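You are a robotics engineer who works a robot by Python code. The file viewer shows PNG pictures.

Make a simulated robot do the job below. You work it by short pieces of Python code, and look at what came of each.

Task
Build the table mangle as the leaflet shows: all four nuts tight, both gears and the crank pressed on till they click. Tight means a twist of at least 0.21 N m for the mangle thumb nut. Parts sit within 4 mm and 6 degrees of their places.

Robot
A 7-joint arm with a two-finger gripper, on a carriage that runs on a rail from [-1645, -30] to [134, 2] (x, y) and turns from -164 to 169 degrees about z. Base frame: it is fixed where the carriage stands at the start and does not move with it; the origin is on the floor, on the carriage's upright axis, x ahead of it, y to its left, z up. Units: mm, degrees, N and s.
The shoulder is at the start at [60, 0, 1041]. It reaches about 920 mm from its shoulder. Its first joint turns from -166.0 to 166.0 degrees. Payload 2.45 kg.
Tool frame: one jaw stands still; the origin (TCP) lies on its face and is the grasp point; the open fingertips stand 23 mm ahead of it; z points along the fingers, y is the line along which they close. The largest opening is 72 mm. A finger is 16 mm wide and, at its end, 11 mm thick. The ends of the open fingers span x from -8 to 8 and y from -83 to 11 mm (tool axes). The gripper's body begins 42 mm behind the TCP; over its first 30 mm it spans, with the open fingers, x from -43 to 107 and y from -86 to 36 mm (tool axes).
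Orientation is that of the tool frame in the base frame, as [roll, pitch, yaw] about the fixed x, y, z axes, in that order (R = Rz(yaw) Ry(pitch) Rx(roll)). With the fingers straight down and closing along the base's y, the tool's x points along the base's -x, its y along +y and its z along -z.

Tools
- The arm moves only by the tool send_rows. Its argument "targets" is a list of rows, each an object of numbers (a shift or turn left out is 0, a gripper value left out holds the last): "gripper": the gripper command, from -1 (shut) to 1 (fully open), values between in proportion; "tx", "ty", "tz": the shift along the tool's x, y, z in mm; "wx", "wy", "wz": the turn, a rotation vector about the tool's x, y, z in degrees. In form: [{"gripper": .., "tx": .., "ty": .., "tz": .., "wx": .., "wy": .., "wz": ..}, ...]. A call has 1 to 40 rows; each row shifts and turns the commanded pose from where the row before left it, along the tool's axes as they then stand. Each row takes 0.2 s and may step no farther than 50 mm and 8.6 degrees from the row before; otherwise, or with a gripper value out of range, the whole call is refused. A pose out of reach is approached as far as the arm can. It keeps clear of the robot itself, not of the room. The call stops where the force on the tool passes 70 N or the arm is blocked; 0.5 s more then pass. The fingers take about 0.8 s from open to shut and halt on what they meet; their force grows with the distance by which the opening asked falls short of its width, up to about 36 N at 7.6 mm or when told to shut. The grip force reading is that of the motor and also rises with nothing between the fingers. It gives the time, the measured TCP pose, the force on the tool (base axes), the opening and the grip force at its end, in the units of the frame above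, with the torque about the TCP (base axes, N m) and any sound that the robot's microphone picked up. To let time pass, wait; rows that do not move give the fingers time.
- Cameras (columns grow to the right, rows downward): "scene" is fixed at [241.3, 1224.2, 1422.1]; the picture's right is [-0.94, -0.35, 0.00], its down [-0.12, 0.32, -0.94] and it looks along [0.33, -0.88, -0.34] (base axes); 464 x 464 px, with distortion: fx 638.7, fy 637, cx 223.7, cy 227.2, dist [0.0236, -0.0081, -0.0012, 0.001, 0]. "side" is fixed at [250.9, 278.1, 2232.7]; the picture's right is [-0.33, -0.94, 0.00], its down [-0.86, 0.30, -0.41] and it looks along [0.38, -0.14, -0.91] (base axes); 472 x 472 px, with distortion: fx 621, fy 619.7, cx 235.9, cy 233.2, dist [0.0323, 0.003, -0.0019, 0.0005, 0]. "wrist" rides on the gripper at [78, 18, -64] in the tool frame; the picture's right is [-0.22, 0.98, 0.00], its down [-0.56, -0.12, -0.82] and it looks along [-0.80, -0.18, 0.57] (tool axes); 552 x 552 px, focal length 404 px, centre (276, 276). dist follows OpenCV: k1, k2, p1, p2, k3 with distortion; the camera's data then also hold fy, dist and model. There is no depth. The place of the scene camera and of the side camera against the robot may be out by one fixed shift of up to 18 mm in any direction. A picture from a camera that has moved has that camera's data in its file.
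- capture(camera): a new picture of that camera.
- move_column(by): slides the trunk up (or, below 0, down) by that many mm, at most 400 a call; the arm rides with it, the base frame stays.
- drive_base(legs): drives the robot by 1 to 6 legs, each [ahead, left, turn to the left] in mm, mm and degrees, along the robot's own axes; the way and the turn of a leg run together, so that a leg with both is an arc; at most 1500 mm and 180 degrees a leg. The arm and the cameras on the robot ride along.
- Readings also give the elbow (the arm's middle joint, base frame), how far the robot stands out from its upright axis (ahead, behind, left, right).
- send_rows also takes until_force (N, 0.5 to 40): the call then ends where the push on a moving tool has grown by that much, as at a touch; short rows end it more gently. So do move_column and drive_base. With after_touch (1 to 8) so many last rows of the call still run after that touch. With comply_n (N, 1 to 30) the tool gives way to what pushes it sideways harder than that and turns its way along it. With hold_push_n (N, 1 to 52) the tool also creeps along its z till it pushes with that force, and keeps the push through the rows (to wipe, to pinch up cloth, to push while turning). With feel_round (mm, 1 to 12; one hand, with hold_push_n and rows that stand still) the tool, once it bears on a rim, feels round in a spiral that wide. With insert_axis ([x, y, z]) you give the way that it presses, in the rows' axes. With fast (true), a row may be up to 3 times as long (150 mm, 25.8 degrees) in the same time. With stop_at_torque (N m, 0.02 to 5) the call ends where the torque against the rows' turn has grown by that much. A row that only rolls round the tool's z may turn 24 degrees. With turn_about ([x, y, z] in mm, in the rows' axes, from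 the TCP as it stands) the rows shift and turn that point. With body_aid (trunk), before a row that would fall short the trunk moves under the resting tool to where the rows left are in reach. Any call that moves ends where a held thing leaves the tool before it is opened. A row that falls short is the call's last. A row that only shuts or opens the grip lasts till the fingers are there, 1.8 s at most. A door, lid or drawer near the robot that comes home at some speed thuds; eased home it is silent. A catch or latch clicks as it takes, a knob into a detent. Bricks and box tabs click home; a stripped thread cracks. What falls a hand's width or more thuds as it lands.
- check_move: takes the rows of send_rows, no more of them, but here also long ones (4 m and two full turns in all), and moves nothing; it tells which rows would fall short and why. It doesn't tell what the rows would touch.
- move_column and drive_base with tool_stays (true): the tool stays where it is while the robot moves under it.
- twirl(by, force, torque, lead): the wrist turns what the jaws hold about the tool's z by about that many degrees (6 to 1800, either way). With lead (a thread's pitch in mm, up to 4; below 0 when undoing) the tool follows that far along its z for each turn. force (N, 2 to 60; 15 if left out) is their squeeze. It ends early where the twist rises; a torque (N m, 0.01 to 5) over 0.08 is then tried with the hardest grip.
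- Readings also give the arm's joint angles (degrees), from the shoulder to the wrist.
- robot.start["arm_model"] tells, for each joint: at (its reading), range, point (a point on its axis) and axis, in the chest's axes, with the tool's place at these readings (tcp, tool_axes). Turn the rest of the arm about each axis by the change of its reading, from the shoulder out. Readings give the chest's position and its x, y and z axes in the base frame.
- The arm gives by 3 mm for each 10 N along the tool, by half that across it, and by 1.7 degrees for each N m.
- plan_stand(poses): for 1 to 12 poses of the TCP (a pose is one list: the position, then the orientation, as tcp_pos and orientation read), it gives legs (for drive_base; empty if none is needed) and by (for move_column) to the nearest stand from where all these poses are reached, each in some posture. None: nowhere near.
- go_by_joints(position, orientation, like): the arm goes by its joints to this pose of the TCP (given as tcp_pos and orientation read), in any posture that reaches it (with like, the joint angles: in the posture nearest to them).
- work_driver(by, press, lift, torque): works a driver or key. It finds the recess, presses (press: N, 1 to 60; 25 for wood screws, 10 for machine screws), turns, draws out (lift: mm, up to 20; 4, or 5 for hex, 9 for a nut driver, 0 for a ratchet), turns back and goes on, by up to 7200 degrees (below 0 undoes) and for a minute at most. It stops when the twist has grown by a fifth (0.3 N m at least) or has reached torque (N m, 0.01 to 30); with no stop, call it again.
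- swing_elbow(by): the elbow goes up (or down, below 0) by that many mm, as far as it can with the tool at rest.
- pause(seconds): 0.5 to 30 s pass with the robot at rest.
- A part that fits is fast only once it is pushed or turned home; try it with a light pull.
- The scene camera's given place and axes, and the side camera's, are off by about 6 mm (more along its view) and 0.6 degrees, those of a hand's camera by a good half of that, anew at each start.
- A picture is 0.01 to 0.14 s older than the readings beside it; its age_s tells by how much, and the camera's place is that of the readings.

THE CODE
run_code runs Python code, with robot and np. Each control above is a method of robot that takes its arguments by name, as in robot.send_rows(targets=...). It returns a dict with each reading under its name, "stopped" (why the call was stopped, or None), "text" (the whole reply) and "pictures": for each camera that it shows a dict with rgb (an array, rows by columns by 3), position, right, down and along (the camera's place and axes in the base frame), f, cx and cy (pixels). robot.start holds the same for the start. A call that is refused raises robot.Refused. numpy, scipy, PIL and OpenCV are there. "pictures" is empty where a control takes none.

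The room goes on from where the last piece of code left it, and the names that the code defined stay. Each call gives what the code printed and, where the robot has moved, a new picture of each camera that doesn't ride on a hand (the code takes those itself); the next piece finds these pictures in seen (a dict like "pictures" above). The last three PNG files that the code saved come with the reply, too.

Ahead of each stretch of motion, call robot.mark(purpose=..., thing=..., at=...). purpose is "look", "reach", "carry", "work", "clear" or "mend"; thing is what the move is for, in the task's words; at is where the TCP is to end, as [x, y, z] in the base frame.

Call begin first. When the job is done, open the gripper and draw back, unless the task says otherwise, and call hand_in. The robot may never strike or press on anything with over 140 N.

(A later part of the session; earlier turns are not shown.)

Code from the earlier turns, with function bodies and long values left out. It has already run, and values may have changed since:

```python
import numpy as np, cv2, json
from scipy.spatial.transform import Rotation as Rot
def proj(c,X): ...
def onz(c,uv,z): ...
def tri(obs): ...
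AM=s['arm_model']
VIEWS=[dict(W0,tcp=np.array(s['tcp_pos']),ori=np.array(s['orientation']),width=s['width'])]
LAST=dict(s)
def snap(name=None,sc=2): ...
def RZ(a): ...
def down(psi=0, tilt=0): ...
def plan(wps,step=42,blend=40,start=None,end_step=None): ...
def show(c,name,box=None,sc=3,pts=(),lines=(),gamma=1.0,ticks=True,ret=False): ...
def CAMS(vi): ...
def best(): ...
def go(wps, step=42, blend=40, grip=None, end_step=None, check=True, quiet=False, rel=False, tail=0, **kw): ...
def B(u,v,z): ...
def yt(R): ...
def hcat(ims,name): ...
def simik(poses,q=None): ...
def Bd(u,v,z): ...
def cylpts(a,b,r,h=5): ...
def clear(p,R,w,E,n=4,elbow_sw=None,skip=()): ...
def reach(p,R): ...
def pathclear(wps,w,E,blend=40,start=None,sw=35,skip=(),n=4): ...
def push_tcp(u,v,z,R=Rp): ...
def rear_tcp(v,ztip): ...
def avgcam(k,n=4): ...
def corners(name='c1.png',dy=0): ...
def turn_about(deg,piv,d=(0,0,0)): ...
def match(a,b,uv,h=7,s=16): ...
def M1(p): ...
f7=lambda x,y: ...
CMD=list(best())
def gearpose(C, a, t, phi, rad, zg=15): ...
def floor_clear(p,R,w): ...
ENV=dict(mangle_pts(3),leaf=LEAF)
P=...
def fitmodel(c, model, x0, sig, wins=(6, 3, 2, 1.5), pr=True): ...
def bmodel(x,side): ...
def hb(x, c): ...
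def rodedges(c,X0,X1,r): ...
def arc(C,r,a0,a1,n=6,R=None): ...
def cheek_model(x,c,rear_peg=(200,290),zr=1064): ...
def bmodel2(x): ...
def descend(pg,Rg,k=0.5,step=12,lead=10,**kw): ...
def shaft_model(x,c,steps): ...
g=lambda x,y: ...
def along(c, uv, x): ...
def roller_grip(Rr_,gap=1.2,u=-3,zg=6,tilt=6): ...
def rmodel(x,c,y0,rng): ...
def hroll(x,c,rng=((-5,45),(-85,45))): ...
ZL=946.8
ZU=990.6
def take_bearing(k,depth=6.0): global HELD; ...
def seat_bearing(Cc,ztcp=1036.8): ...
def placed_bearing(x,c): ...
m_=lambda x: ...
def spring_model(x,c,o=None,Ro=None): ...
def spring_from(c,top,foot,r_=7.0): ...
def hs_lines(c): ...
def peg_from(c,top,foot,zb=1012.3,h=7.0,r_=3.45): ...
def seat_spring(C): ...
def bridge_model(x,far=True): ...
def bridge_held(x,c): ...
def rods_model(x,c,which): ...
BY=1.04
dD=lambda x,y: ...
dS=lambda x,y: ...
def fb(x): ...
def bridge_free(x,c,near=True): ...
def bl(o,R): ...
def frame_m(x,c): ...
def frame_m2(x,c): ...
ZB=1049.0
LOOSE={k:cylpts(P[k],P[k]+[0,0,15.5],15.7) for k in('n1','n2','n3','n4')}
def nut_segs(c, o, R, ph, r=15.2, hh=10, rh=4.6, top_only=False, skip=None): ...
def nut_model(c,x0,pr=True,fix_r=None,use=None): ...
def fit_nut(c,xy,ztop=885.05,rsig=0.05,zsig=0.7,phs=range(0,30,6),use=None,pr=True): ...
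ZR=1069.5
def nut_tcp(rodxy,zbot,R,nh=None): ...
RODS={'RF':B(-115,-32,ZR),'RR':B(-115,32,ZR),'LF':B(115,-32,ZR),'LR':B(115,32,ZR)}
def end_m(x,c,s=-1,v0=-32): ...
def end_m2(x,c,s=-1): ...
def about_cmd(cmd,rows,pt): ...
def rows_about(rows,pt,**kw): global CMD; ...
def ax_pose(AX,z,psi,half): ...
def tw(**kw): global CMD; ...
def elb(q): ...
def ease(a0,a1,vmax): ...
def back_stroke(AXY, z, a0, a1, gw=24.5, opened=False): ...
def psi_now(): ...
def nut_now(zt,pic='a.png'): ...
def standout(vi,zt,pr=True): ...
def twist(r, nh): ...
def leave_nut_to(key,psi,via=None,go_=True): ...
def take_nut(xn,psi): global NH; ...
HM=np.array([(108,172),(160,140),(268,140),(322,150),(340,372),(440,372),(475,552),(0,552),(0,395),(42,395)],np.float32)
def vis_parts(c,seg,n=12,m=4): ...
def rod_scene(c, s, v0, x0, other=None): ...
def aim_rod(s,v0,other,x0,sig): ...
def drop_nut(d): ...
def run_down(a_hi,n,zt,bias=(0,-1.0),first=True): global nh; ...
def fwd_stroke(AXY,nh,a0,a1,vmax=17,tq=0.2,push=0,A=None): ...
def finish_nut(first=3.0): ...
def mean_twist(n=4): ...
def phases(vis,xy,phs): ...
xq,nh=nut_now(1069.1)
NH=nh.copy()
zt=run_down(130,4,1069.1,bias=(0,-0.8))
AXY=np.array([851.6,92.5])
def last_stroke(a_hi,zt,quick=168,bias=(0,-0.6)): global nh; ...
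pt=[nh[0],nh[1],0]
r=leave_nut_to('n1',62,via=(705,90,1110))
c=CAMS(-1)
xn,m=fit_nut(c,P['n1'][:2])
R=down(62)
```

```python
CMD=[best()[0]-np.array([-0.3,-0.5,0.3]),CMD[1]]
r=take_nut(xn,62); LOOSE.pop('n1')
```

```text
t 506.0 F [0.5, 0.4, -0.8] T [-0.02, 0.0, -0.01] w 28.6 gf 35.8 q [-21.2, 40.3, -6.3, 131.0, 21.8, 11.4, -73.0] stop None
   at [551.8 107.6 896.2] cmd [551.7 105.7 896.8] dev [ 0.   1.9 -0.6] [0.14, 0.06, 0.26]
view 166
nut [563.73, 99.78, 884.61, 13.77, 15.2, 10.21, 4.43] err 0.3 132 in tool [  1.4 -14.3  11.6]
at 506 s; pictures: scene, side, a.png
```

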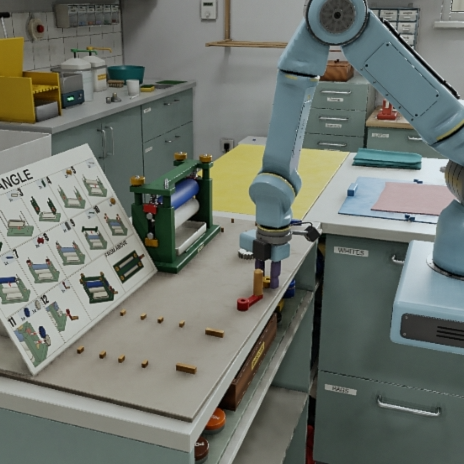

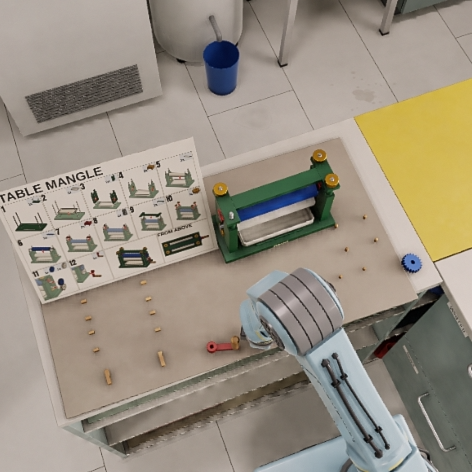

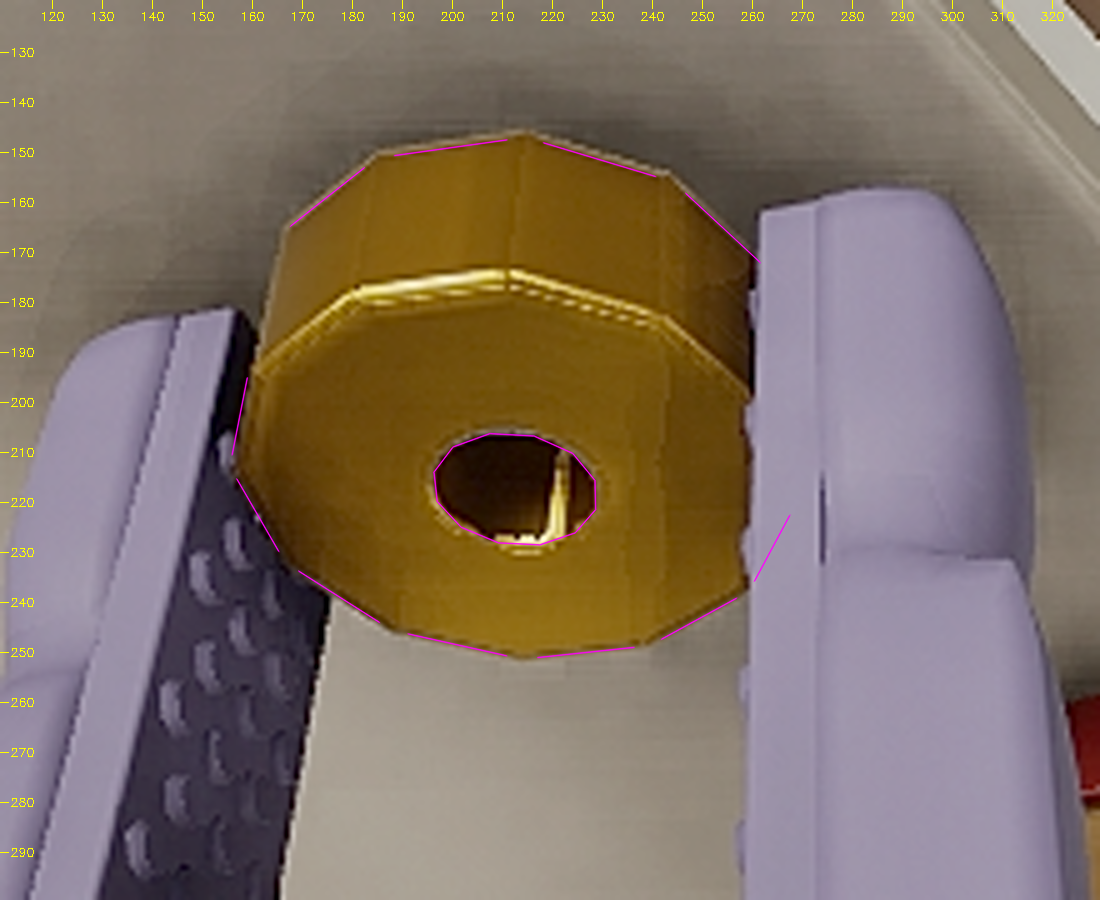

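```python
a_hi=125; RODS['LF']=np.r_[np.array([851.0,92.0])-RZ(BY).apply([64,0,0])[:2],ZR]
ph=nut_tcp(RODS['LF'],ZR+7,down(a_hi)); p0=CMD[0]
wps=[(p0+[0,0,80],CMD[1]),(np.r_[ph[0]-80,ph[1]+5,ph[2]+14],down(a_hi-12)),(ph+[0,0,14],down(a_hi)),(ph,down(a_hi))]
d=pathclear(wps,28,dict(ENV,**LOOSE),blend=45,sw=None); assert d>8
print(simik(plan(wps,40,45))[-1].round(0))
robot.mark(purpose='carry',thing='thumb nut',at=ph.tolist())
r=go(wps,step=40,blend=45,end_step=5)
snap(); c=CAMS(-1); x_,m_n=fit_nut(c,(c['tp']+c['tR'].apply(NH))[:2],ztop=(c['tp']+c['tR'].apply(NH))[2],zsig=0.5); print(NH)
rod,nut,xr=aim_rod(1,-32,(B(115,32,0),15.5),np.r_[-1,-1.4,0,0.2,1.1,0.6,3.9],[2,2,1.0,.2,.5,.7,.1])
```

```text
clear [(11, ('black', 'handle'), np.float64(0.0)), (16, ('fix', 'rodL'), np.float64(1.0)), (16, ('mov', 'rodL'), np.float64(1.0)), (22, ('body', 'handle'), np.float64(0.0))] reach 618
[ -10.   39.   -4.   78.  -18.   74. -140.]
t 509.3 F [0.2, -0.3, 0.0] T [-0.01, 0.06, -0.02] w 28.6 gf 36.1 q [-11.1, 39.4, -4.8, 77.2, -17.8, 75.0, -140.3] stop None
   at [ 775.6   86.6 1103.1] cmd [ 774.5   83.8 1103.7] dev [ 1.1  2.9 -0.6] [-0.2, 0.12, 0.27]
   to aim [ 1.1  2.9 -0.6] [-0.2, 0.12, 0.27] rows 15
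view 167
nut [788.01, 93.42, 1091.56, 16.59, 15.21, 10.3, 4.4] err 0.28 124 in tool [  1.6 -14.1  11.4]
[  1.4 -14.3  11.6]
view 168
fit [-1.04, -2.28, -0.41, 0.16, 1.09, 0.75, 3.92]
rod [ 786.5   89.9 1069.1] nut bottom [ 788.    93.7 1075.8] d [-1.5 -3.7 -6.7]
at 509 s; pictures: scene, side, a.png
```

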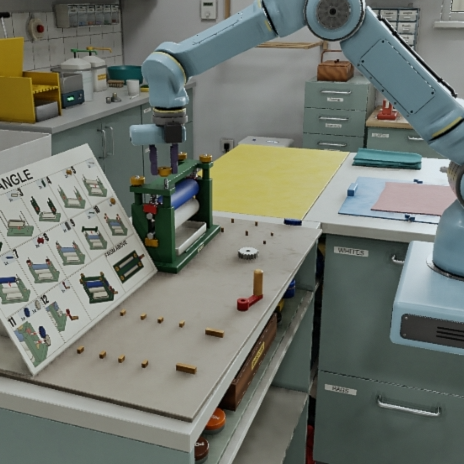

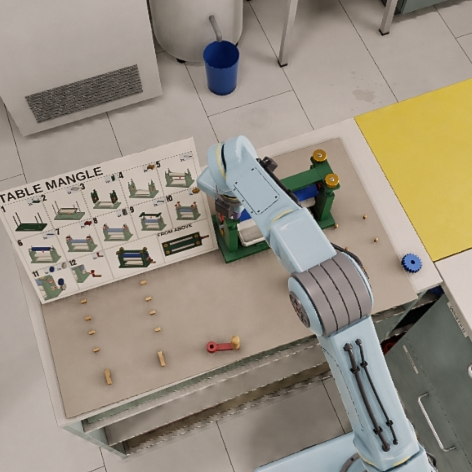

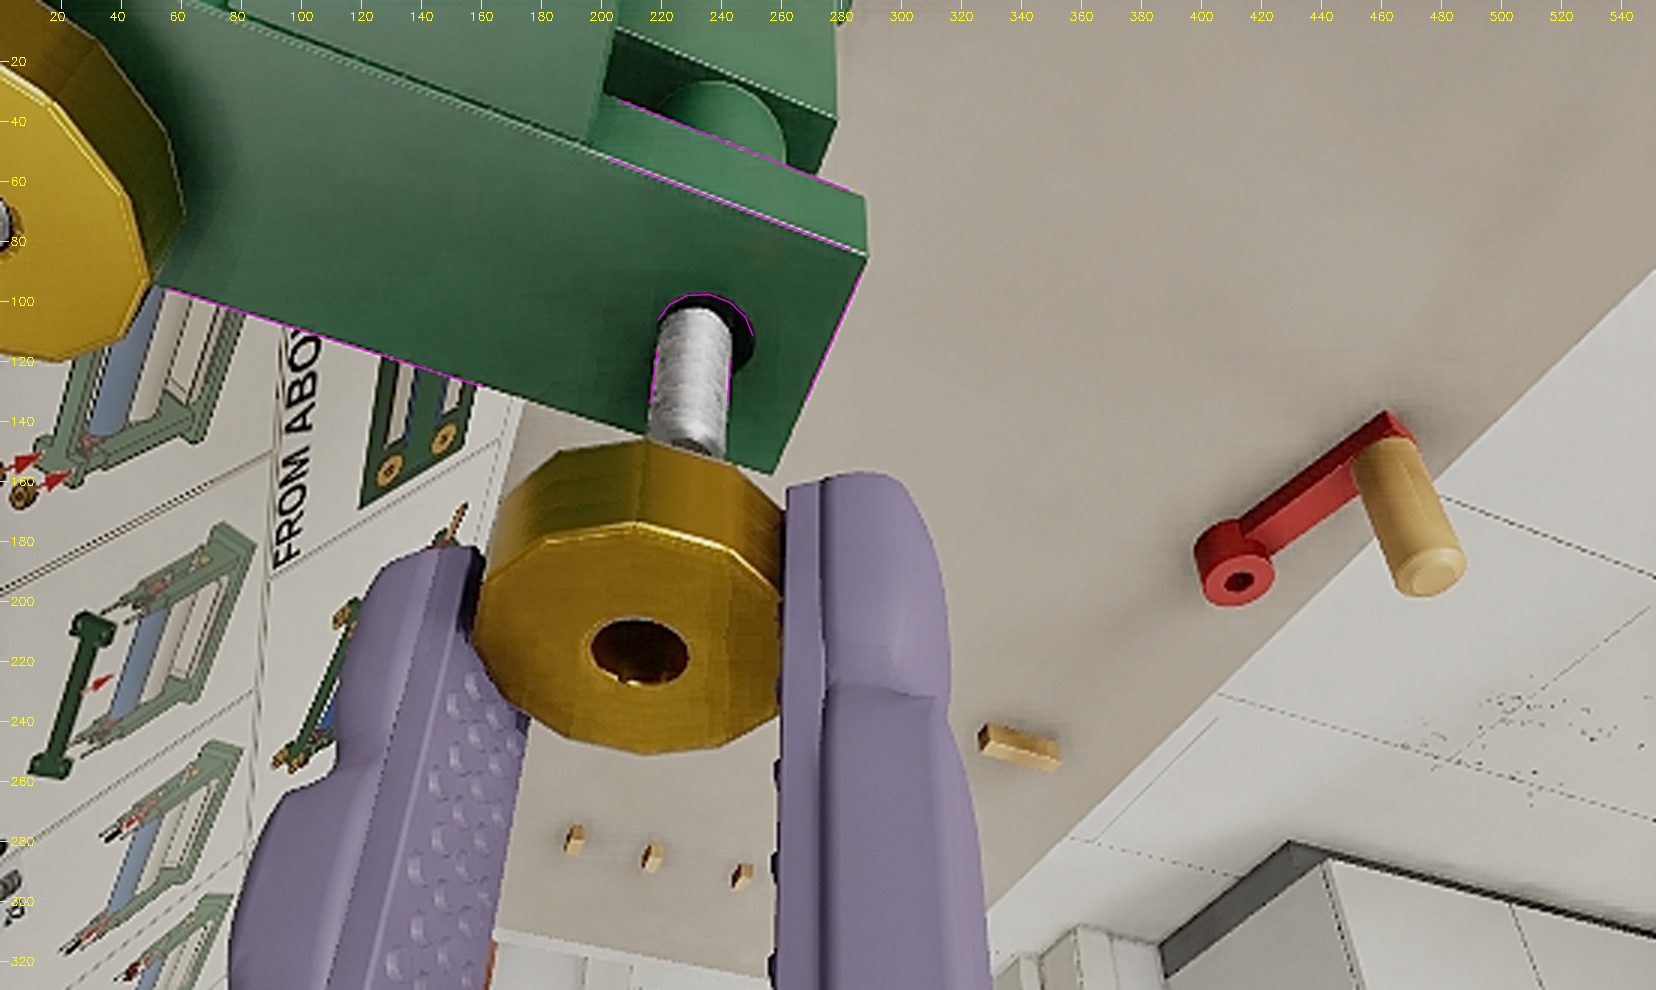

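```python
r=drop_nut(rod-nut); AXY=rod[:2].copy(); standout(-1,1069.2);
xq,nh=nut_now(1069.1); print('axis in cmd frame',CMD[0]+CMD[1].apply(nh))
```

```text
t 511.9 F [0.6, -0.7, -0.7] T [0.01, -0.08, -0.14] w 27.5 gf 35.9 q [-10.5, 40.3, -4.3, 79.7, -16.5, 70.7, -138.7] stop stopped in row 10: the force on the tool changed by as much as was asked; the commanded pose now lies on the row's line, as far along as the tool got
   > stopped in row 10: the force on the tool changed by as much as was asked; the commanded pose now lies on the row's line, as far along as the tool got
   at [ 774.7   84.  1080.5] cmd [ 773.    80.1 1080.5] dev [1.7 4.  0. ] [-0.14, 0.0, -0.07]
view 169
nut bottom [ 787.2   91.  1053.3]
-1 stand-out [0.36, 3.16, 0.0, 0.0] 0.58 phase 20.3
view 170
nut [787.37, 89.44, 1069.26, 20.32, 15.2, 10.3, 4.42] err 0.22 126 in tool [  2.8 -13.5  11.2]
axis in cmd frame [ 785.7   85.5 1069.3]
at 512 s; pictures: scene, side, a.png
```

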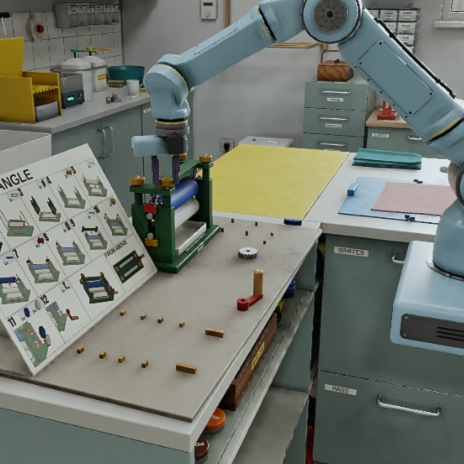

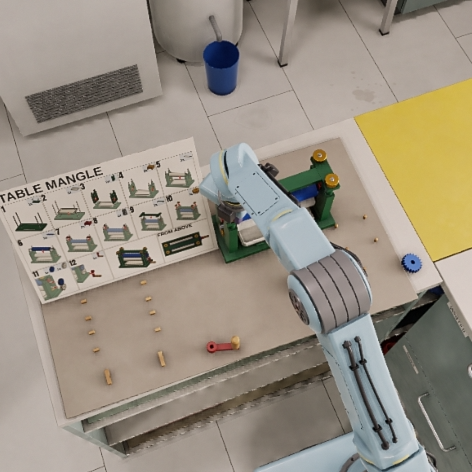

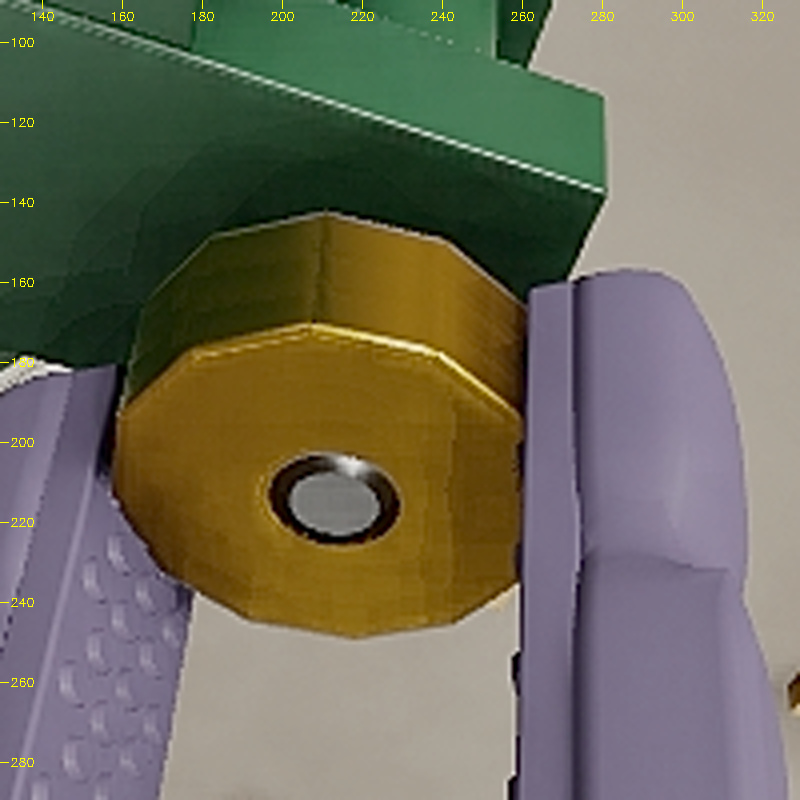

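```python
CMD=[CMD[0]+[1.3,3.4,0],CMD[1]]; AXY=np.array([787.1,89.3]); NH=nh.copy()
robot.mark(purpose='work',thing='thumb nut',at=ax_pose(AXY,1077.5,-100,14)[0].tolist())
r=fwd_stroke(AXY,nh,125,-100,push=0.6,tq=0.35); xq,nh=nut_now(1068.3); standout(-1,1068.3)
F=np.array(r['contact_force'][:2]); AXY=AXY+np.clip(0.12*F,-1,1); print(AXY)
if not r['stopped']: zt=run_down(125,3,1068.3,bias=(0,-0.6),first=False)
```

```text
t 515.3 F [1.8, 2.0, 1.6] T [0.01, 0.02, -0.04] w 26.8 gf 36.2 q [-36.9, 58.4, -63.6, 72.4, 23.4, 93.7, 47.9] stop None
   at [ 799.8   86.5 1079.9] cmd [ 799.9   84.2 1079.1] dev [-0.2  2.4  0.8] [0.2, -0.02, 0.25]
view 171
nut [786.9, 90.94, 1067.76, 11.04, 15.2, 10.33, 4.42] err 0.4 129 in tool [  2.1 -13.4  12.1]
-1 stand-out [1.33, 3.17, -0.0, 0.0] 0.55 phase 11.0
[787.3  89.5]
t 518.8 F [2.5, 0.5, -0.2] T [-0.01, 0.07, 0.07] w 27.2 gf 14.1 q [-9.3, 40.5, -2.7, 79.4, -17.5, 70.8, -138.9] stop None
   at [ 775.2   81.2 1080.3] cmd [ 775.8   80.9 1080.6] dev [-0.6  0.3 -0.3] [-0.0, 0.15, 0.59]
view 172
nut [786.14, 88.78, 1068.74, 12.64, 15.2, 10.26, 4.42] err 0.24 118 in tool [  0.2 -13.3  11.6]
t 522.2 F [1.8, 3.0, 0.7] T [0.04, -0.01, -0.04] w 27.2 gf 14.0 q [-37.2, 58.7, -64.2, 72.1, 23.5, 94.3, 48.0] stop None
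   at [ 800.7   88.8 1079.7] cmd [ 800.4   87.  1079.8] dev [ 0.3  1.8 -0.1] [0.09, -0.06, -0.02]
view 173
nut [787.49, 91.34, 1067.89, -1.29, 15.2, 10.31, 4.45] err 0.4 119 in tool [  0.2 -13.4  11.8]
-1 stand-out [1.89, 3.14, -0.0, -0.0] 0.61 phase 28.7
t 525.9 F [4.6, 1.7, -0.7] T [0.07, -0.14, 0.03] w 27.2 gf 14.3 q [-10.2, 40.4, -4.3, 79.6, -16.3, 70.5, -139.5] stop None
   at [ 776.    81.3 1080.5] cmd [ 775.8   80.9 1079.8] dev [0.2 0.3 0.7] [-0.03, -0.15, 0.41]
view 174
nut [786.68, 89.38, 1068.63, -2.09, 15.2, 10.32, 4.44] err 0.35 117 in tool [ -0.5 -13.4  11.9]
t 529.1 F [3.2, 4.0, 1.9] T [0.01, -0.02, -0.08] w 27.2 gf 13.7 q [-37.3, 58.9, -64.3, 72.3, 24.0, 94.2, 47.4] stop None
   at [ 800.3   89.9 1079. ] cmd [ 800.6   87.7 1079. ] dev [-0.3  2.2 -0.1] [0.3, -0.07, 0.46]
view 175
nut [786.9, 91.32, 1066.55, 12.32, 15.2, 10.26, 4.46] err 0.44 121 in tool [ -0.9 -13.4  12.4]
-1 stand-out [2.86, 3.17, -0.0, 0.0] 0.57 phase 12.3
t 532.7 F [-0.5, 3.0, 0.6] T [-0.04, 0.02, 0.02] w 27.2 gf 14.6 q [-9.8, 40.8, -3.8, 79.2, -16.7, 70.9, -139.6] stop None
   at [ 776.7   81.  1078. ] cmd [ 775.8   80.9 1079. ] dev [ 0.8  0.1 -1. ] [-0.05, 0.19, 0.48]
view 176
nut [786.99, 89.28, 1067.47, 14.17, 15.2, 10.26, 4.44] err 0.24 118 in tool [ -0.8 -13.3  10.5]
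t 536.1 F [1.7, 4.0, -0.3] T [0.08, 0.0, -0.02] w 27.2 gf 13.4 q [-37.2, 58.8, -63.9, 72.3, 23.8, 93.8, 48.4] stop None
   at [ 801.    89.9 1077.4] cmd [ 800.5   88.  1078.3] dev [ 0.4  2.  -0.9] [0.2, -0.02, -0.23]
view 177
nut [787.55, 91.5, 1066.62, -0.86, 15.21, 10.36, 4.43] err 0.36 108 in tool [ -0.9 -13.5  10.8]
-1 stand-out [3.41, 3.15, 0.0, -0.0] 0.59 phase 29.1
at 536 s; pictures: scene, side, a.png
```

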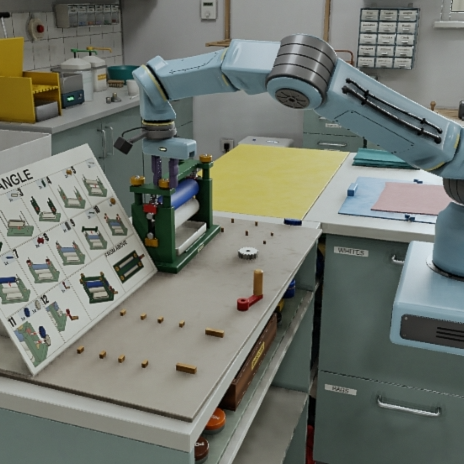

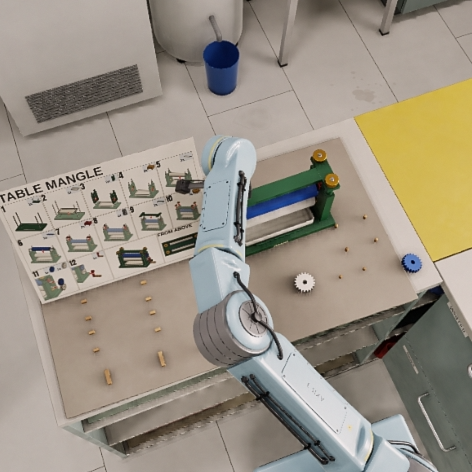

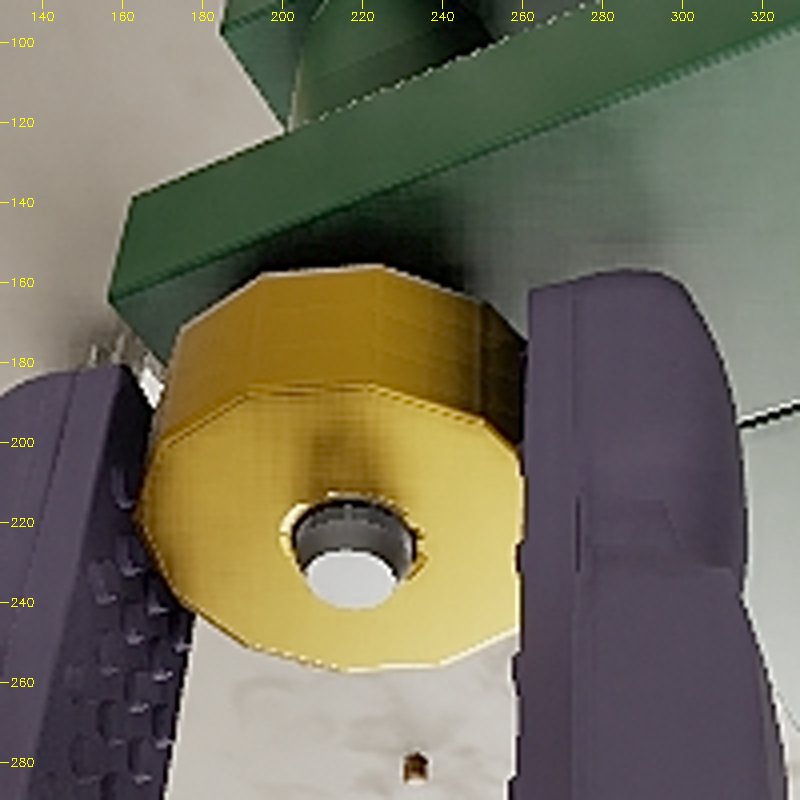

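```python
AXY=np.array([787.4,90.0])
r=back_stroke(AXY+[0,-0.8],zt+12.3,psi_now(),125,gw=-1); xq,nh=nut_now(zt,None); t0=twist(r,nh)
A=np.r_[125-172*np.arange(1,22)/21,125-172-np.cumsum([5,3.5]+[1.9]*17)]
r=fwd_stroke(AXY,nh,125,None,vmax=8,tq=0.38,A=A); print('turned',round(125-psi_now(),1),'twist',round(twist(r,nh),2),'start',t0)
xq,nh=nut_now(zt-0.7); standout(-1,zt-0.7);
```

```text
t 539.5 F [5.8, 3.5, 0.3] T [0.01, -0.02, -0.01] w 27.2 gf 36.2 q [-9.9, 40.6, -3.7, 79.9, -16.6, 69.8, -139.2] stop None
   at [ 777.1   81.3 1076.7] cmd [ 775.9   81.2 1078.3] dev [ 1.1  0.1 -1.5] [-0.08, -0.25, 0.77]
view 178
nut [787.45, 89.45, 1066.61, -1.3, 15.2, 10.27, 4.43] err 0.31 113 in tool [ -0.6 -13.2  10.2]
t 549.3 F [-1.2, 4.0, 0.2] T [0.01, 0.04, 0.36] w 26.6 gf 35.7 q [-36.6, 57.5, -60.7, 72.4, 22.2, 91.5, 37.5] stop None
   at [ 798.6   91.7 1076. ] cmd [ 800.6   91.1 1077.5] dev [-1.9  0.6 -1.5] [0.21, -0.04, 0.9]
turned 212.8 twist 0.41 start 0.00025328919139385765
view 179
nut [785.69, 90.3, 1065.51, -3.18, 15.2, 10.25, 4.45] err 0.4 122 in tool [ -0.8 -13.   10.5]
-1 stand-out [4.18, 3.17, -0.0, 0.0] 0.64 phase 26.8
at 549 s; pictures: scene, side, a.png
```

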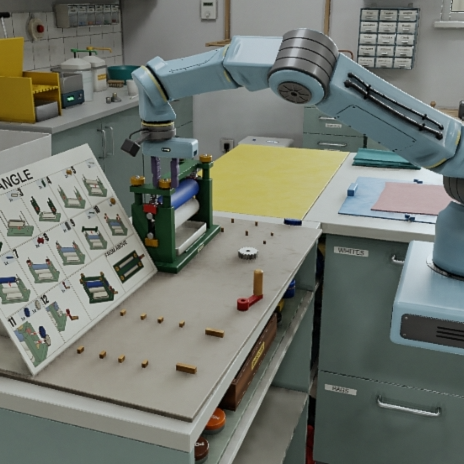

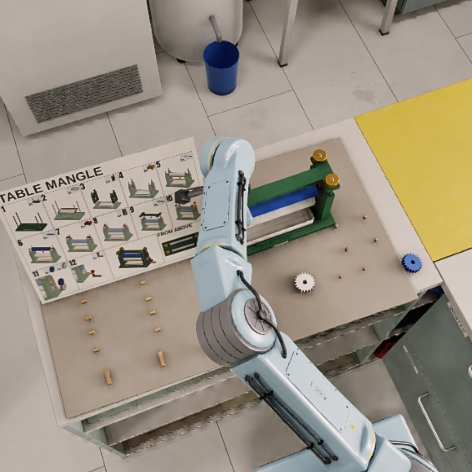

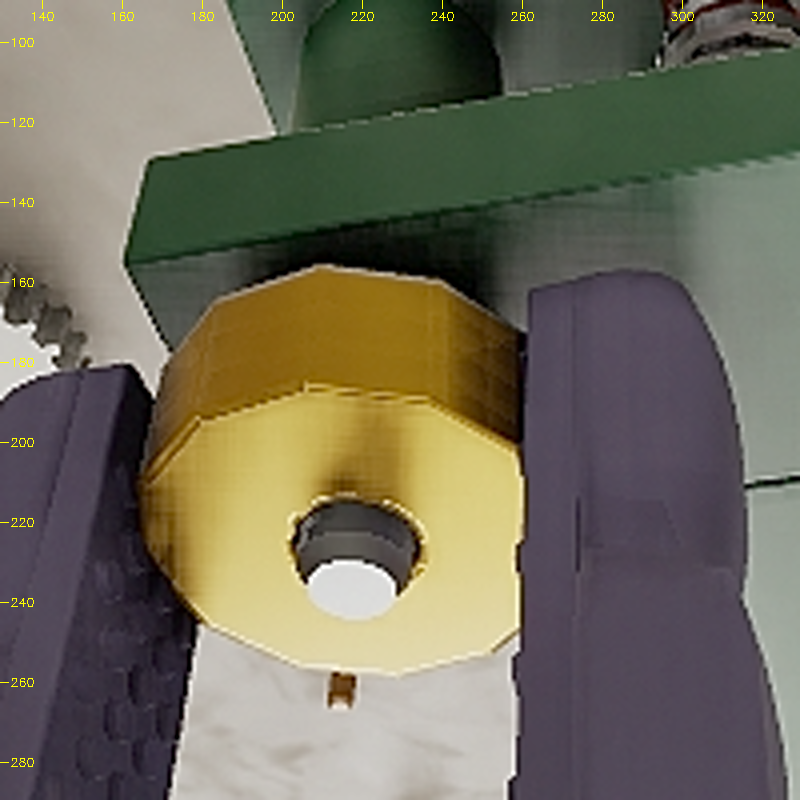

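```python
ENV['nutLF']=cylpts(B(115,-32,ZB),B(115,-32,ZB+16),15.3)
S=avgcam('S'); D=avgcam('D'); ims=[]
for cc,h in((D,20),(S,16)):
    u=proj(cc,[613,-295,872])[0]; ims.append(show(cc,None,box=(u[0]-h,u[1]-h,u[0]+h,u[1]+h),sc=int(440/2/h),ret=True))
for vi in range(114,len(VIEWS)):
    cc=CAMS(vi); X=np.array([613,-295,872.]); u=proj(cc,X)[0]
    if (X-cc['position'])@np.array(cc['along'])>50 and 20<u[0]<532 and 20<u[1]<400 and cv2.pointPolygonTest(HM,(float(u[0]),float(u[1])),True)<5: print(vi,u.round(0),round(np.linalg.norm(X-cc['position'])))
for vi in(120,132):
    cc=CAMS(vi); u=proj(cc,[613,-295,872])[0]; ims.append(show(cc,None,box=(u[0]-36,u[1]-36,u[0]+36,u[1]+36),sc=6,ret=True,gamma=0.7))
hcat(ims,'a.png')
```

```text
146 [ 29. 214.] 449
147 [ 58. 228.] 452
148 [ 61. 229.] 451
149 [ 68. 233.] 452
164 [ 50. 306.] 595
at 549 s; pictures: a.png
```

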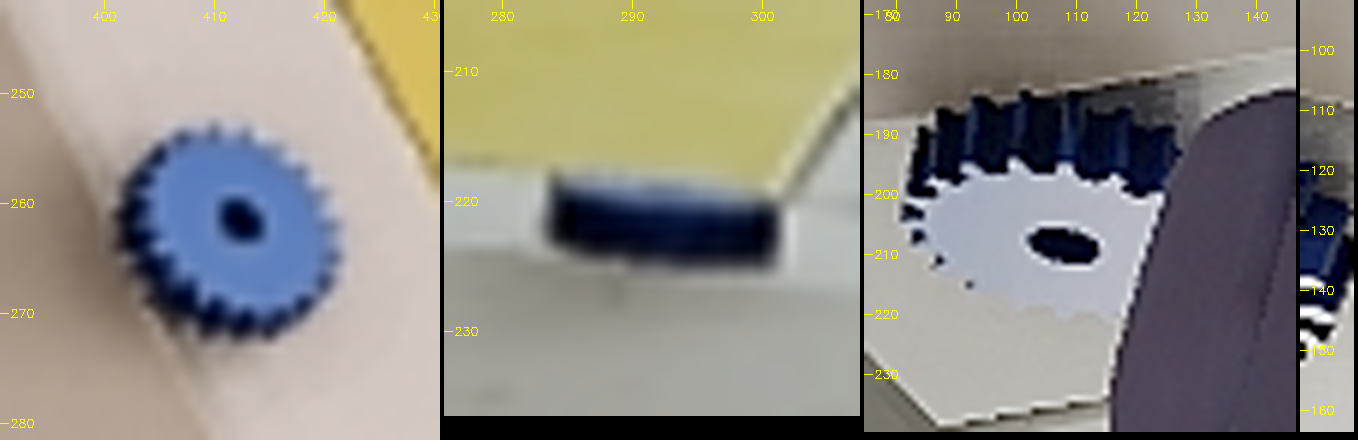

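```python
def rectify(c,o,R,h=32,k=12,gamma=0.8):
    g=np.arange(-h,h,1/k); X,Y=np.meshgrid(g,-g); Q=o+R.apply(np.c_[X.ravel(),Y.ravel(),0*X.ravel()]); U=proj(c,Q).astype(np.float32)
    im=cv2.remap(c['rgb'],U[:,0].reshape(X.shape),U[:,1].reshape(X.shape),cv2.INTER_CUBIC); im=np.ascontiguousarray((255*(im/255.)**gamma).astype(np.uint8))
    for r_ in(5,20,25): cv2.circle(im,(h*k,h*k),int(r_*k),(255,0,255),1)
    return im
hcat([rectify(CAMS(v),np.r_[P['gw'][:2],881.7],Rot.identity(),k=9) for v in(123,134,136)],'a.png')
cc=CAMS(134); show(cc,'b.png',box=(370,275,475,355),sc=12,gamma=0.9)
```

```text
at 549 s; pictures: a.png, b.png
```

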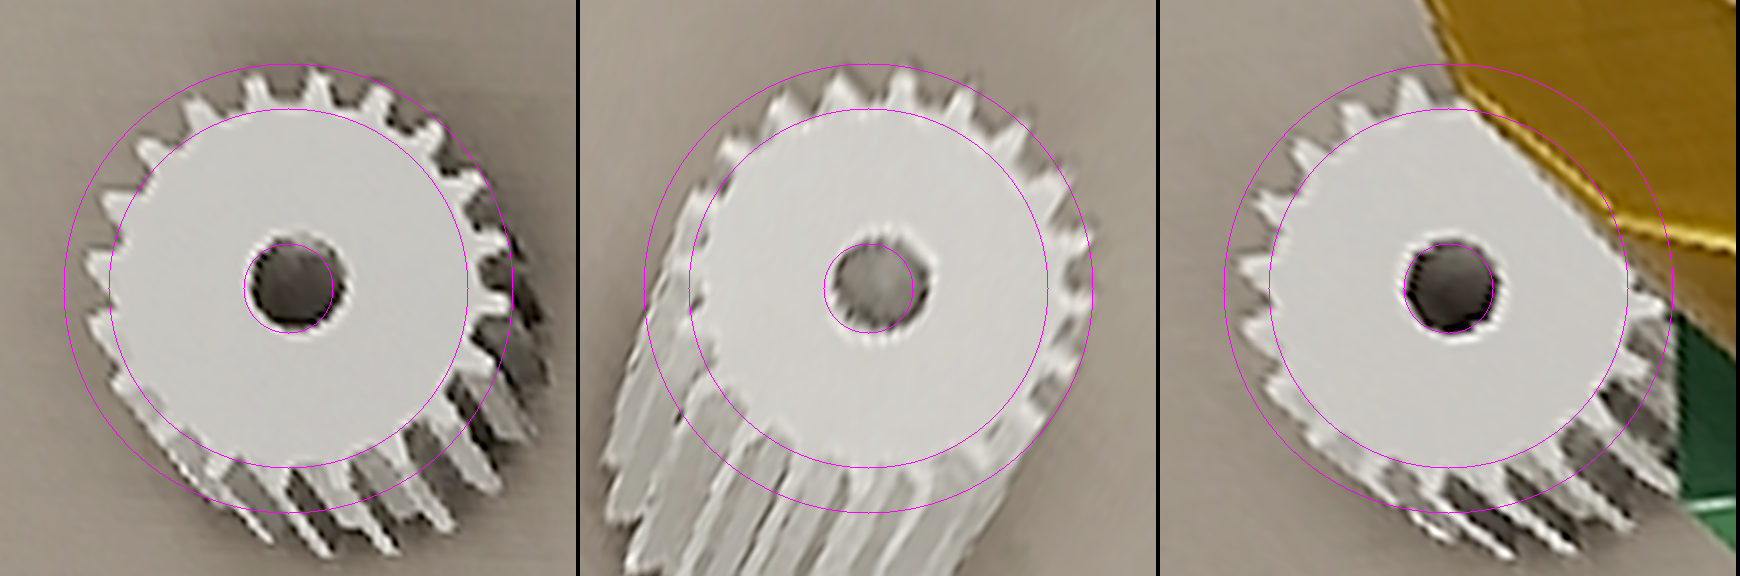

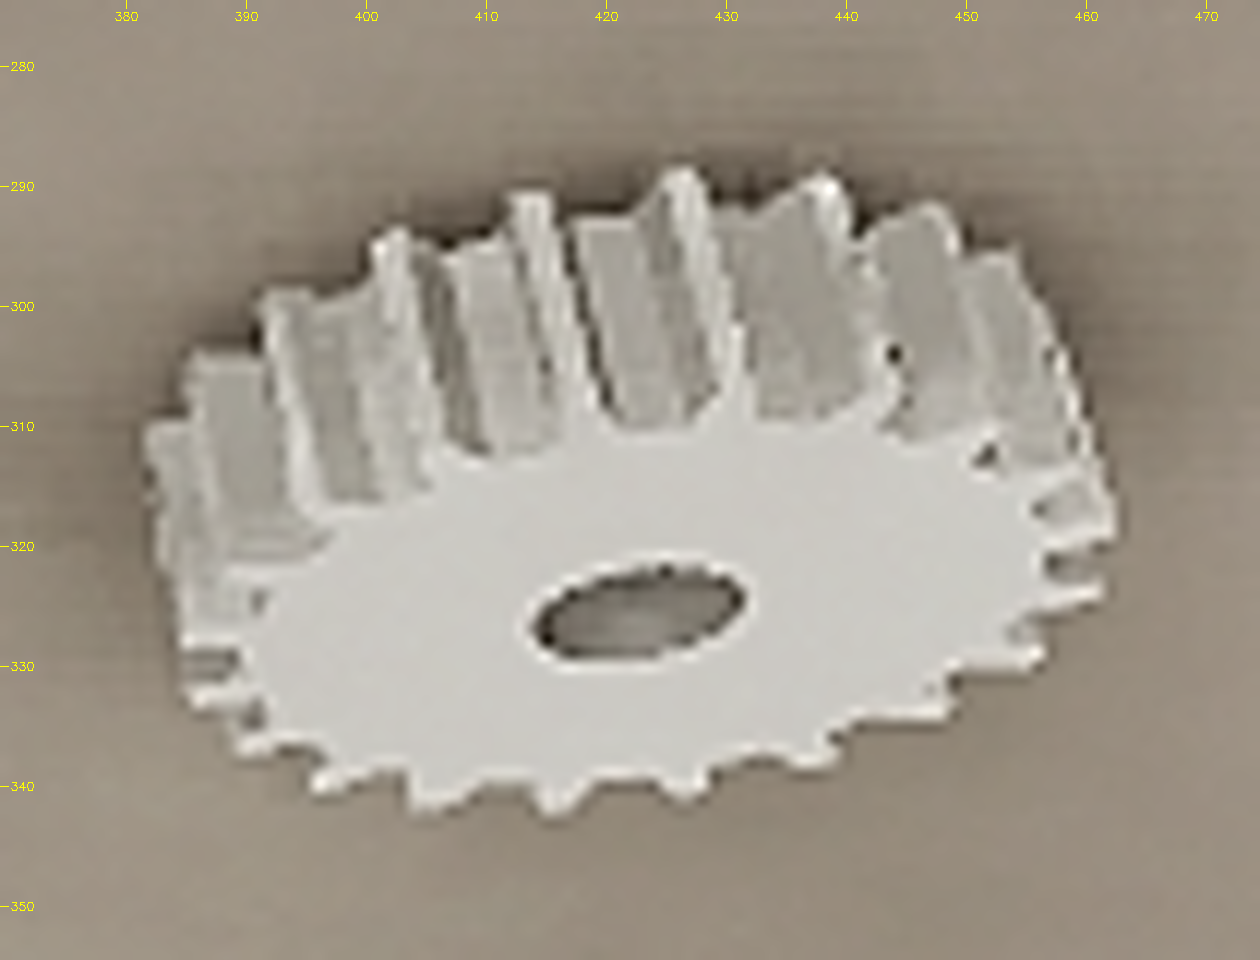

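```python
def gear_outline(o,R,ph,rt=23.9,rr=19.6,wt=0.75,wb=1.7,dz=0):
    out=[]
    for k in range(22):
        t=np.radians(ph+k*360/22); e=np.array([np.cos(t),np.sin(t),0]); n=np.array([-np.sin(t),np.cos(t),0]); z=np.array([0,0,dz])
        out+=[rr*e-wb*n+z,rt*e-wt*n+z,rt*e+wt*n+z,rr*e+wb*n+z]
    return np.array(o)+R.apply(np.array(out))
def ringR(o,R,r,n=12): 
    a=np.linspace(0,2*np.pi,n+1); Q=np.array(o)+R.apply(np.c_[r*np.cos(a),r*np.sin(a),0*a]); return [[Q[i],Q[i+1]] for i in range(n)]
GBo=np.array([613,-295,877.5]); GBR=Rot.from_euler('x',10,degrees=True)
cc=CAMS(120); print(tri([(cc,(107.8,208.5)),(D,(412.3,261.5))]) if False else '')
def tri2(obs):
    A=np.zeros((3,3)); b=np.zeros(3)
    for c_,uv in obs:
        d=onz(c_,uv,800.)-np.array(c_['position']); d/=np.linalg.norm(d); M=np.eye(3)-np.outer(d,d); A+=M; b+=M@np.array(c_['position'])
    return np.linalg.solve(A,b)
GBo=tri2([(cc,(107.8,208.5)),(D,(412.3,261.5))]); print(GBo,onz(cc,(107.8,208.5),877.5),onz(D,(412.3,261.5),877.5))
ims=[]
for c_,h in((D,20),(S,16),(cc,36)):
    u=proj(c_,GBo)[0]; ims.append(show(c_,None,box=(u[0]-h,u[1]-h,u[0]+h,u[1]+h),sc=int(560/2/h),ret=True,lines=ringR(GBo,GBR,23.9,24)+ringR(GBo-GBR.apply([0,0,12]),GBR,23.9,24),gamma=0.8))
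hcat(ims,'a.png')
def gtool(t,depth=5.0,xc=-4.0):
    # gear centre and axis in the tool frame for a tilt t (axis towards tool -x)
    a=np.array([-np.sin(np.radians(t)),0,np.cos(np.radians(t))]); h=a@[-8,0,23]; p=np.array([xc,0,23.]); return p-a*(a@p-(h-depth))+[0,-23.3,0],a
def mount_pose(C,t,phi,gc):
    a=Bd(1,0,0); p,R=gearpose(C,a,-t,phi,0,0); return np.array(C)-R.apply(gc),R
for z,nm in((ZU,'blue'),(ZL,'white')):
    for t in(20,25,30,35):
        gc,_=gtool(t); row=[]
        for phi in(130,145,160,180):
            p,R=mount_pose(B(-175,0,z),t,phi,gc); row.append((phi,reach(p,R),round(floor_clear(p,R,48))))
        print(nm,t,gc.round(1),row)
```

```text
[ 612.1 -294.7  878.4] [ 611.4 -294.1  877.5] [ 612.9 -296.1  877.5]
blue 20 [ -2.8 -23.3  19.6] [(130, 701, 29), (145, 706, 28), (160, 715, 32), (180, 732, 43)]
blue 25 [ -2.6 -23.3  20. ] [(130, 686, 36), (145, 694, 37), (160, 706, 42), (180, 728, 54)]
blue 30 [ -2.5 -23.3  20.4] [(130, 671, 43), (145, 681, 46), (160, 696, 52), (180, 723, 65)]
blue 35 [ -2.4 -23.3  20.8] [(130, 655, 51), (145, 668, 55), (160, 686, 63), (180, 718, 76)]
white 20 [ -2.8 -23.3  19.6] [(130, 708, -15), (145, 712, -16), (160, 720, -12), (180, 736, -1)]
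white 25 [ -2.6 -23.3  20. ] [(130, 692, -8), (145, 699, -7), (160, 710, -2), (180, 731, 10)]
white 30 [ -2.5 -23.3  20.4] [(130, 676, -1), (145, 685, 2), (160, 700, 8), (180, 725, 21)]
white 35 [ -2.4 -23.3  20.8] [(130, 660, 7), (145, 671, 11), (160, 689, 19), (180, 719, 32)]
at 549 s; pictures: a.png
```

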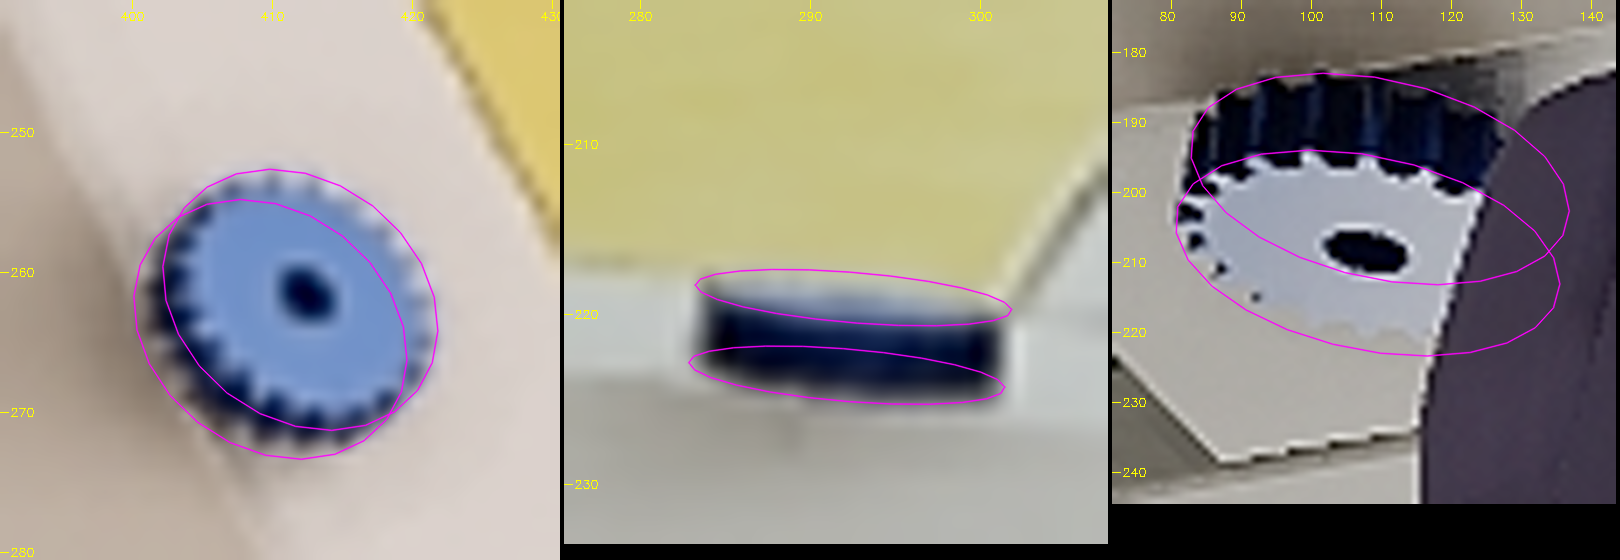

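```python
LIM=np.array(AM['range'])
def simpath(wps,start,q,step=44,blend=40,pr=''):
    Q=simik(plan(wps,step,blend,start=start),q); marg=np.minimum(Q-LIM[:,0],LIM[:,1]-Q).min(0); j=marg.argmin()
    if pr: print('  ',pr,Q[-1].round(0),'margin j%d %.0f'%(j+1,marg[j]),'min|j6| %.0f'%np.abs(Q[:,5]).min(),'elbow',elb(Q[-1]).round(0),'rows',len(Q),'max dq',np.abs(np.diff(Q,axis=0)).max().round(0))
    return Q[-1]
def pick_pose(otop,Rg_,psi,t,gc): R=Rg_*down(psi,t); return np.array(otop)-Rg_.apply([0,0,6])-R.apply(gc),R
RF=np.array([791.4,-139.0])
q=np.array(LAST['joint angles']); s0=tuple(CMD); pr_=ax_pose(RF,1077.5,-17,18.3)
q=simpath([(s0[0]+[0,0,36],s0[1]),(pr_[0]+[0,0,36],pr_[1]),pr_],s0,q,pr='RF'); q1=q.copy()
for t,phi,psi in((25,150,90),(25,150,70),(25,135,70),(30,150,60),(30,150,90)):
    print(t,phi,psi); gc,_=gtool(t); pk=pick_pose(GBo,GBR,psi,t,gc); hv=(pk[0]+GBR.apply([0,0,45]),pk[1])
    q=simpath([(pr_[0]+[0,0,36],pr_[1]),(np.r_[690,-230,1080],down(30,8)),hv,pk],pr_,q1,pr='pick')
    mp=mount_pose(B(-175,0,ZU),t,phi,gc); q=simpath([(pk[0]+[0,0,70],pk[1]),(mp[0]+[-40,-30,10],mp[1]),mp],pk,q,pr='mount')
    for tw_,phw,psw in((35,160,60),(35,160,90),(35,160,30)):
        gw,_=gtool(tw_); pw=pick_pose(np.r_[650.2,-40.2,881.6],Rot.identity(),psw,tw_,gw)
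        q2=simpath([(mp[0]+[-60,-25,20],mp[1]),(pw[0]+[0,-10,70],pw[1]),pw],mp,q,pr=' white pick %d'%psw)
        mw=mount_pose(B(-185,0,ZL),tw_,phw,gw); simpath([(pw[0]+[0,-10,60],pw[1]),(mw[0]+[-70,-20,20],mw[1]),mw],pw,q2,pr=' white mount')
    
```

```text
RF [ -8.  50. -39.  71.   7.  82. -38.] margin j2 62 min|j6| 82 elbow [ 518.   25. 1345.] rows 13 max dq 8.0
25 150 90
   pick [  20.   48.  -16.  113.   -9.   15. -118.] margin j4 34 min|j6| 15 elbow [ 490. -117. 1352.] rows 18 max dq 8.0
   mount [  47.   77.   39.   49.   -5.  101. -179.] margin j7 -9 min|j6| 18 elbow [ 480. -276. 1165.] rows 16 max dq 9.0
    white pick 60 [-31.  58. -33. 105. -14.  51. -68.] margin j7 -9 min|j6| 35 elbow [ 508.  169. 1297.] rows 21 max dq 10.0
    white mount [  45.   76.   32.   50.   -5.   94. -169.] margin j7 2 min|j6| 36 elbow [ 487. -266. 1173.] rows 19 max dq 10.0
    white pick 90 [-40.  58. -41. 118.  -7.  24. -83.] margin j7 -9 min|j6| 22 elbow [ 480.  212. 1300.] rows 19 max dq 13.0
    white mount [  45.   76.   33.   50.   -6.   94. -168.] margin j7 2 min|j6| 23 elbow [ 486. -268. 1172.] rows 18 max dq 13.0
    white pick 30 [-22.  59. -28.  95. -12.  72. -56.] margin j7 -9 min|j6| 44 elbow [ 535.  122. 1285.] rows 22 max dq 10.0
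    white mount [  45.   76.   32.   50.   -5.   94. -169.] margin j7 1 min|j6| 45 elbow [ 487. -266. 1173.] rows 21 max dq 9.0
25 150 70
   pick [  15.   50.  -21.  108.   -7.   29. -107.] margin j4 39 min|j6| 29 elbow [ 509.  -94. 1338.] rows 16 max dq 8.0
   mount [  46.   77.   36.   49.   -2.  102. -181.] margin j7 -11 min|j6| 31 elbow [ 483. -272. 1168.] rows 17 max dq 8.0
    white pick 60 [-32.  58. -35. 105. -11.  51. -70.] margin j7 -11 min|j6| 36 elbow [ 506.  177. 1292.] rows 21 max dq 10.0
    white mount [  44.   76.   30.   50.   -3.   95. -170.] margin j7 -0 min|j6| 37 elbow [ 489. -263. 1175.] rows 19 max dq 10.0
    white pick 90 [-41.  58. -42. 118.  -4.  24. -86.] margin j7 -11 min|j6| 22 elbow [ 479.  217. 1296.] rows 19 max dq 13.0
    white mount [  44.   76.   31.   50.   -4.   95. -170.] margin j7 0 min|j6| 23 elbow [ 489. -264. 1175.] rows 18 max dq 13.0
    white pick 30 [-23.  60. -30.  95. -10.  73. -58.] margin j7 -10 min|j6| 45 elbow [ 534.  130. 1281.] rows 22 max dq 10.0
    white mount [  44.   75.   30.   50.   -3.   95. -170.] margin j7 -0 min|j6| 46 elbow [ 490. -263. 1176.] rows 21 max dq 9.0
25 135 70
   pick [  15.   50.  -21.  108.   -7.   29. -107.] margin j4 39 min|j6| 29 elbow [ 509.  -94. 1338.] rows 16 max dq 8.0
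   mount [  51.   79.   45.   53.   -2.   93. -190.] margin j7 -19 min|j6| 31 elbow [ 464. -293. 1156.] rows 18 max dq 8.0
    white pick 60 [-35.  60. -40. 105.  -5.  52. -76.] margin j7 -19 min|j6| 27 elbow [ 502.  194. 1282.] rows 21 max dq 12.0
    white mount [  42.   75.   24.   50.    1.   96. -173.] margin j7 -4 min|j6| 37 elbow [ 495. -255. 1180.] rows 19 max dq 10.0
    white pick 90 [-43.  60. -46. 118.   7.  25. -96.] margin j7 -19 min|j6| 16 elbow [ 475.  232. 1284.] rows 20 max dq 15.0
    white mount [  42.   74.   23.   50.    2.   97. -174.] margin j7 -5 min|j6| 23 elbow [ 497. -252. 1182.] rows 18 max dq 12.0
    white pick 30 [-25.  61. -34.  95.  -7.  73. -61.] margin j7 -19 min|j6| 34 elbow [ 533.  141. 1275.] rows 24 max dq 10.0
    white mount [  43.   75.   26.   50.   -0.   96. -172.] margin j7 -3 min|j6| 47 elbow [ 494. -257. 1179.] rows 21 max dq 9.0
30 150 60
   pick [  9.  53. -26. 105. -10.  36. -96.] margin j4 42 min|j6| 36 elbow [ 527.  -67. 1322.] rows 15 max dq 8.0
   mount [  47.   73.   34.   54.    1.   94. -178.] margin j7 -8 min|j6| 39 elbow [ 476. -273. 1192.] rows 18 max dq 7.0
    white pick 60 [-33.  59. -36. 105. -10.  52. -71.] margin j7 -8 min|j6| 35 elbow [ 506.  179. 1291.] rows 20 max dq 10.0
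    white mount [  44.   75.   29.   50.   -3.   95. -170.] margin j7 -0 min|j6| 37 elbow [ 490. -262. 1176.] rows 19 max dq 10.0
    white pick 90 [-41.  58. -43. 118.  -3.  24. -87.] margin j7 -8 min|j6| 22 elbow [ 478.  218. 1295.] rows 19 max dq 13.0
    white mount [  44.   76.   30.   50.   -4.   95. -170.] margin j7 -0 min|j6| 23 elbow [ 489. -263. 1175.] rows 18 max dq 13.0
    white pick 30 [-23.  60. -31.  95. -10.  73. -59.] margin j7 -8 min|j6| 43 elbow [ 534.  131. 1280.] rows 22 max dq 10.0
    white mount [  44.   75.   29.   50.   -3.   95. -171.] margin j7 -0 min|j6| 46 elbow [ 490. -262. 1176.] rows 21 max dq 9.0
30 150 90
   pick [  14.   49.  -22.  115.  -12.   11. -110.] margin j4 32 min|j6| 11 elbow [ 505.  -88. 1346.] rows 19 max dq 7.0
   mount [  49.   75.   40.   54.   -4.   92. -175.] margin j7 -5 min|j6| 14 elbow [ 469. -282. 1184.] rows 16 max dq 10.0
    white pick 60 [-29.  57. -31. 105. -16.  51. -65.] margin j7 -4 min|j6| 34 elbow [ 509.  162. 1301.] rows 20 max dq 10.0
    white mount [  46.   76.   34.   50.   -7.   94. -168.] margin j7 3 min|j6| 36 elbow [ 485. -269. 1171.] rows 19 max dq 10.0
    white pick 90 [-39.  57. -40. 118. -11.  24. -79.] margin j7 -4 min|j6| 22 elbow [ 481.  207. 1303.] rows 19 max dq 13.0
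    white mount [  46.   77.   35.   50.   -8.   94. -167.] margin j7 3 min|j6| 23 elbow [ 484. -271. 1170.] rows 18 max dq 13.0
    white pick 30 [-20.  59. -26.  95. -14.  72. -54.] margin j7 -4 min|j6| 42 elbow [ 536.  114. 1288.] rows 22 max dq 9.0
    white mount [  46.   76.   34.   50.   -7.   94. -168.] margin j7 3 min|j6| 45 elbow [ 485. -269. 1171.] rows 21 max dq 9.0
at 549 s; pictures: none, as the robot has not moved
```

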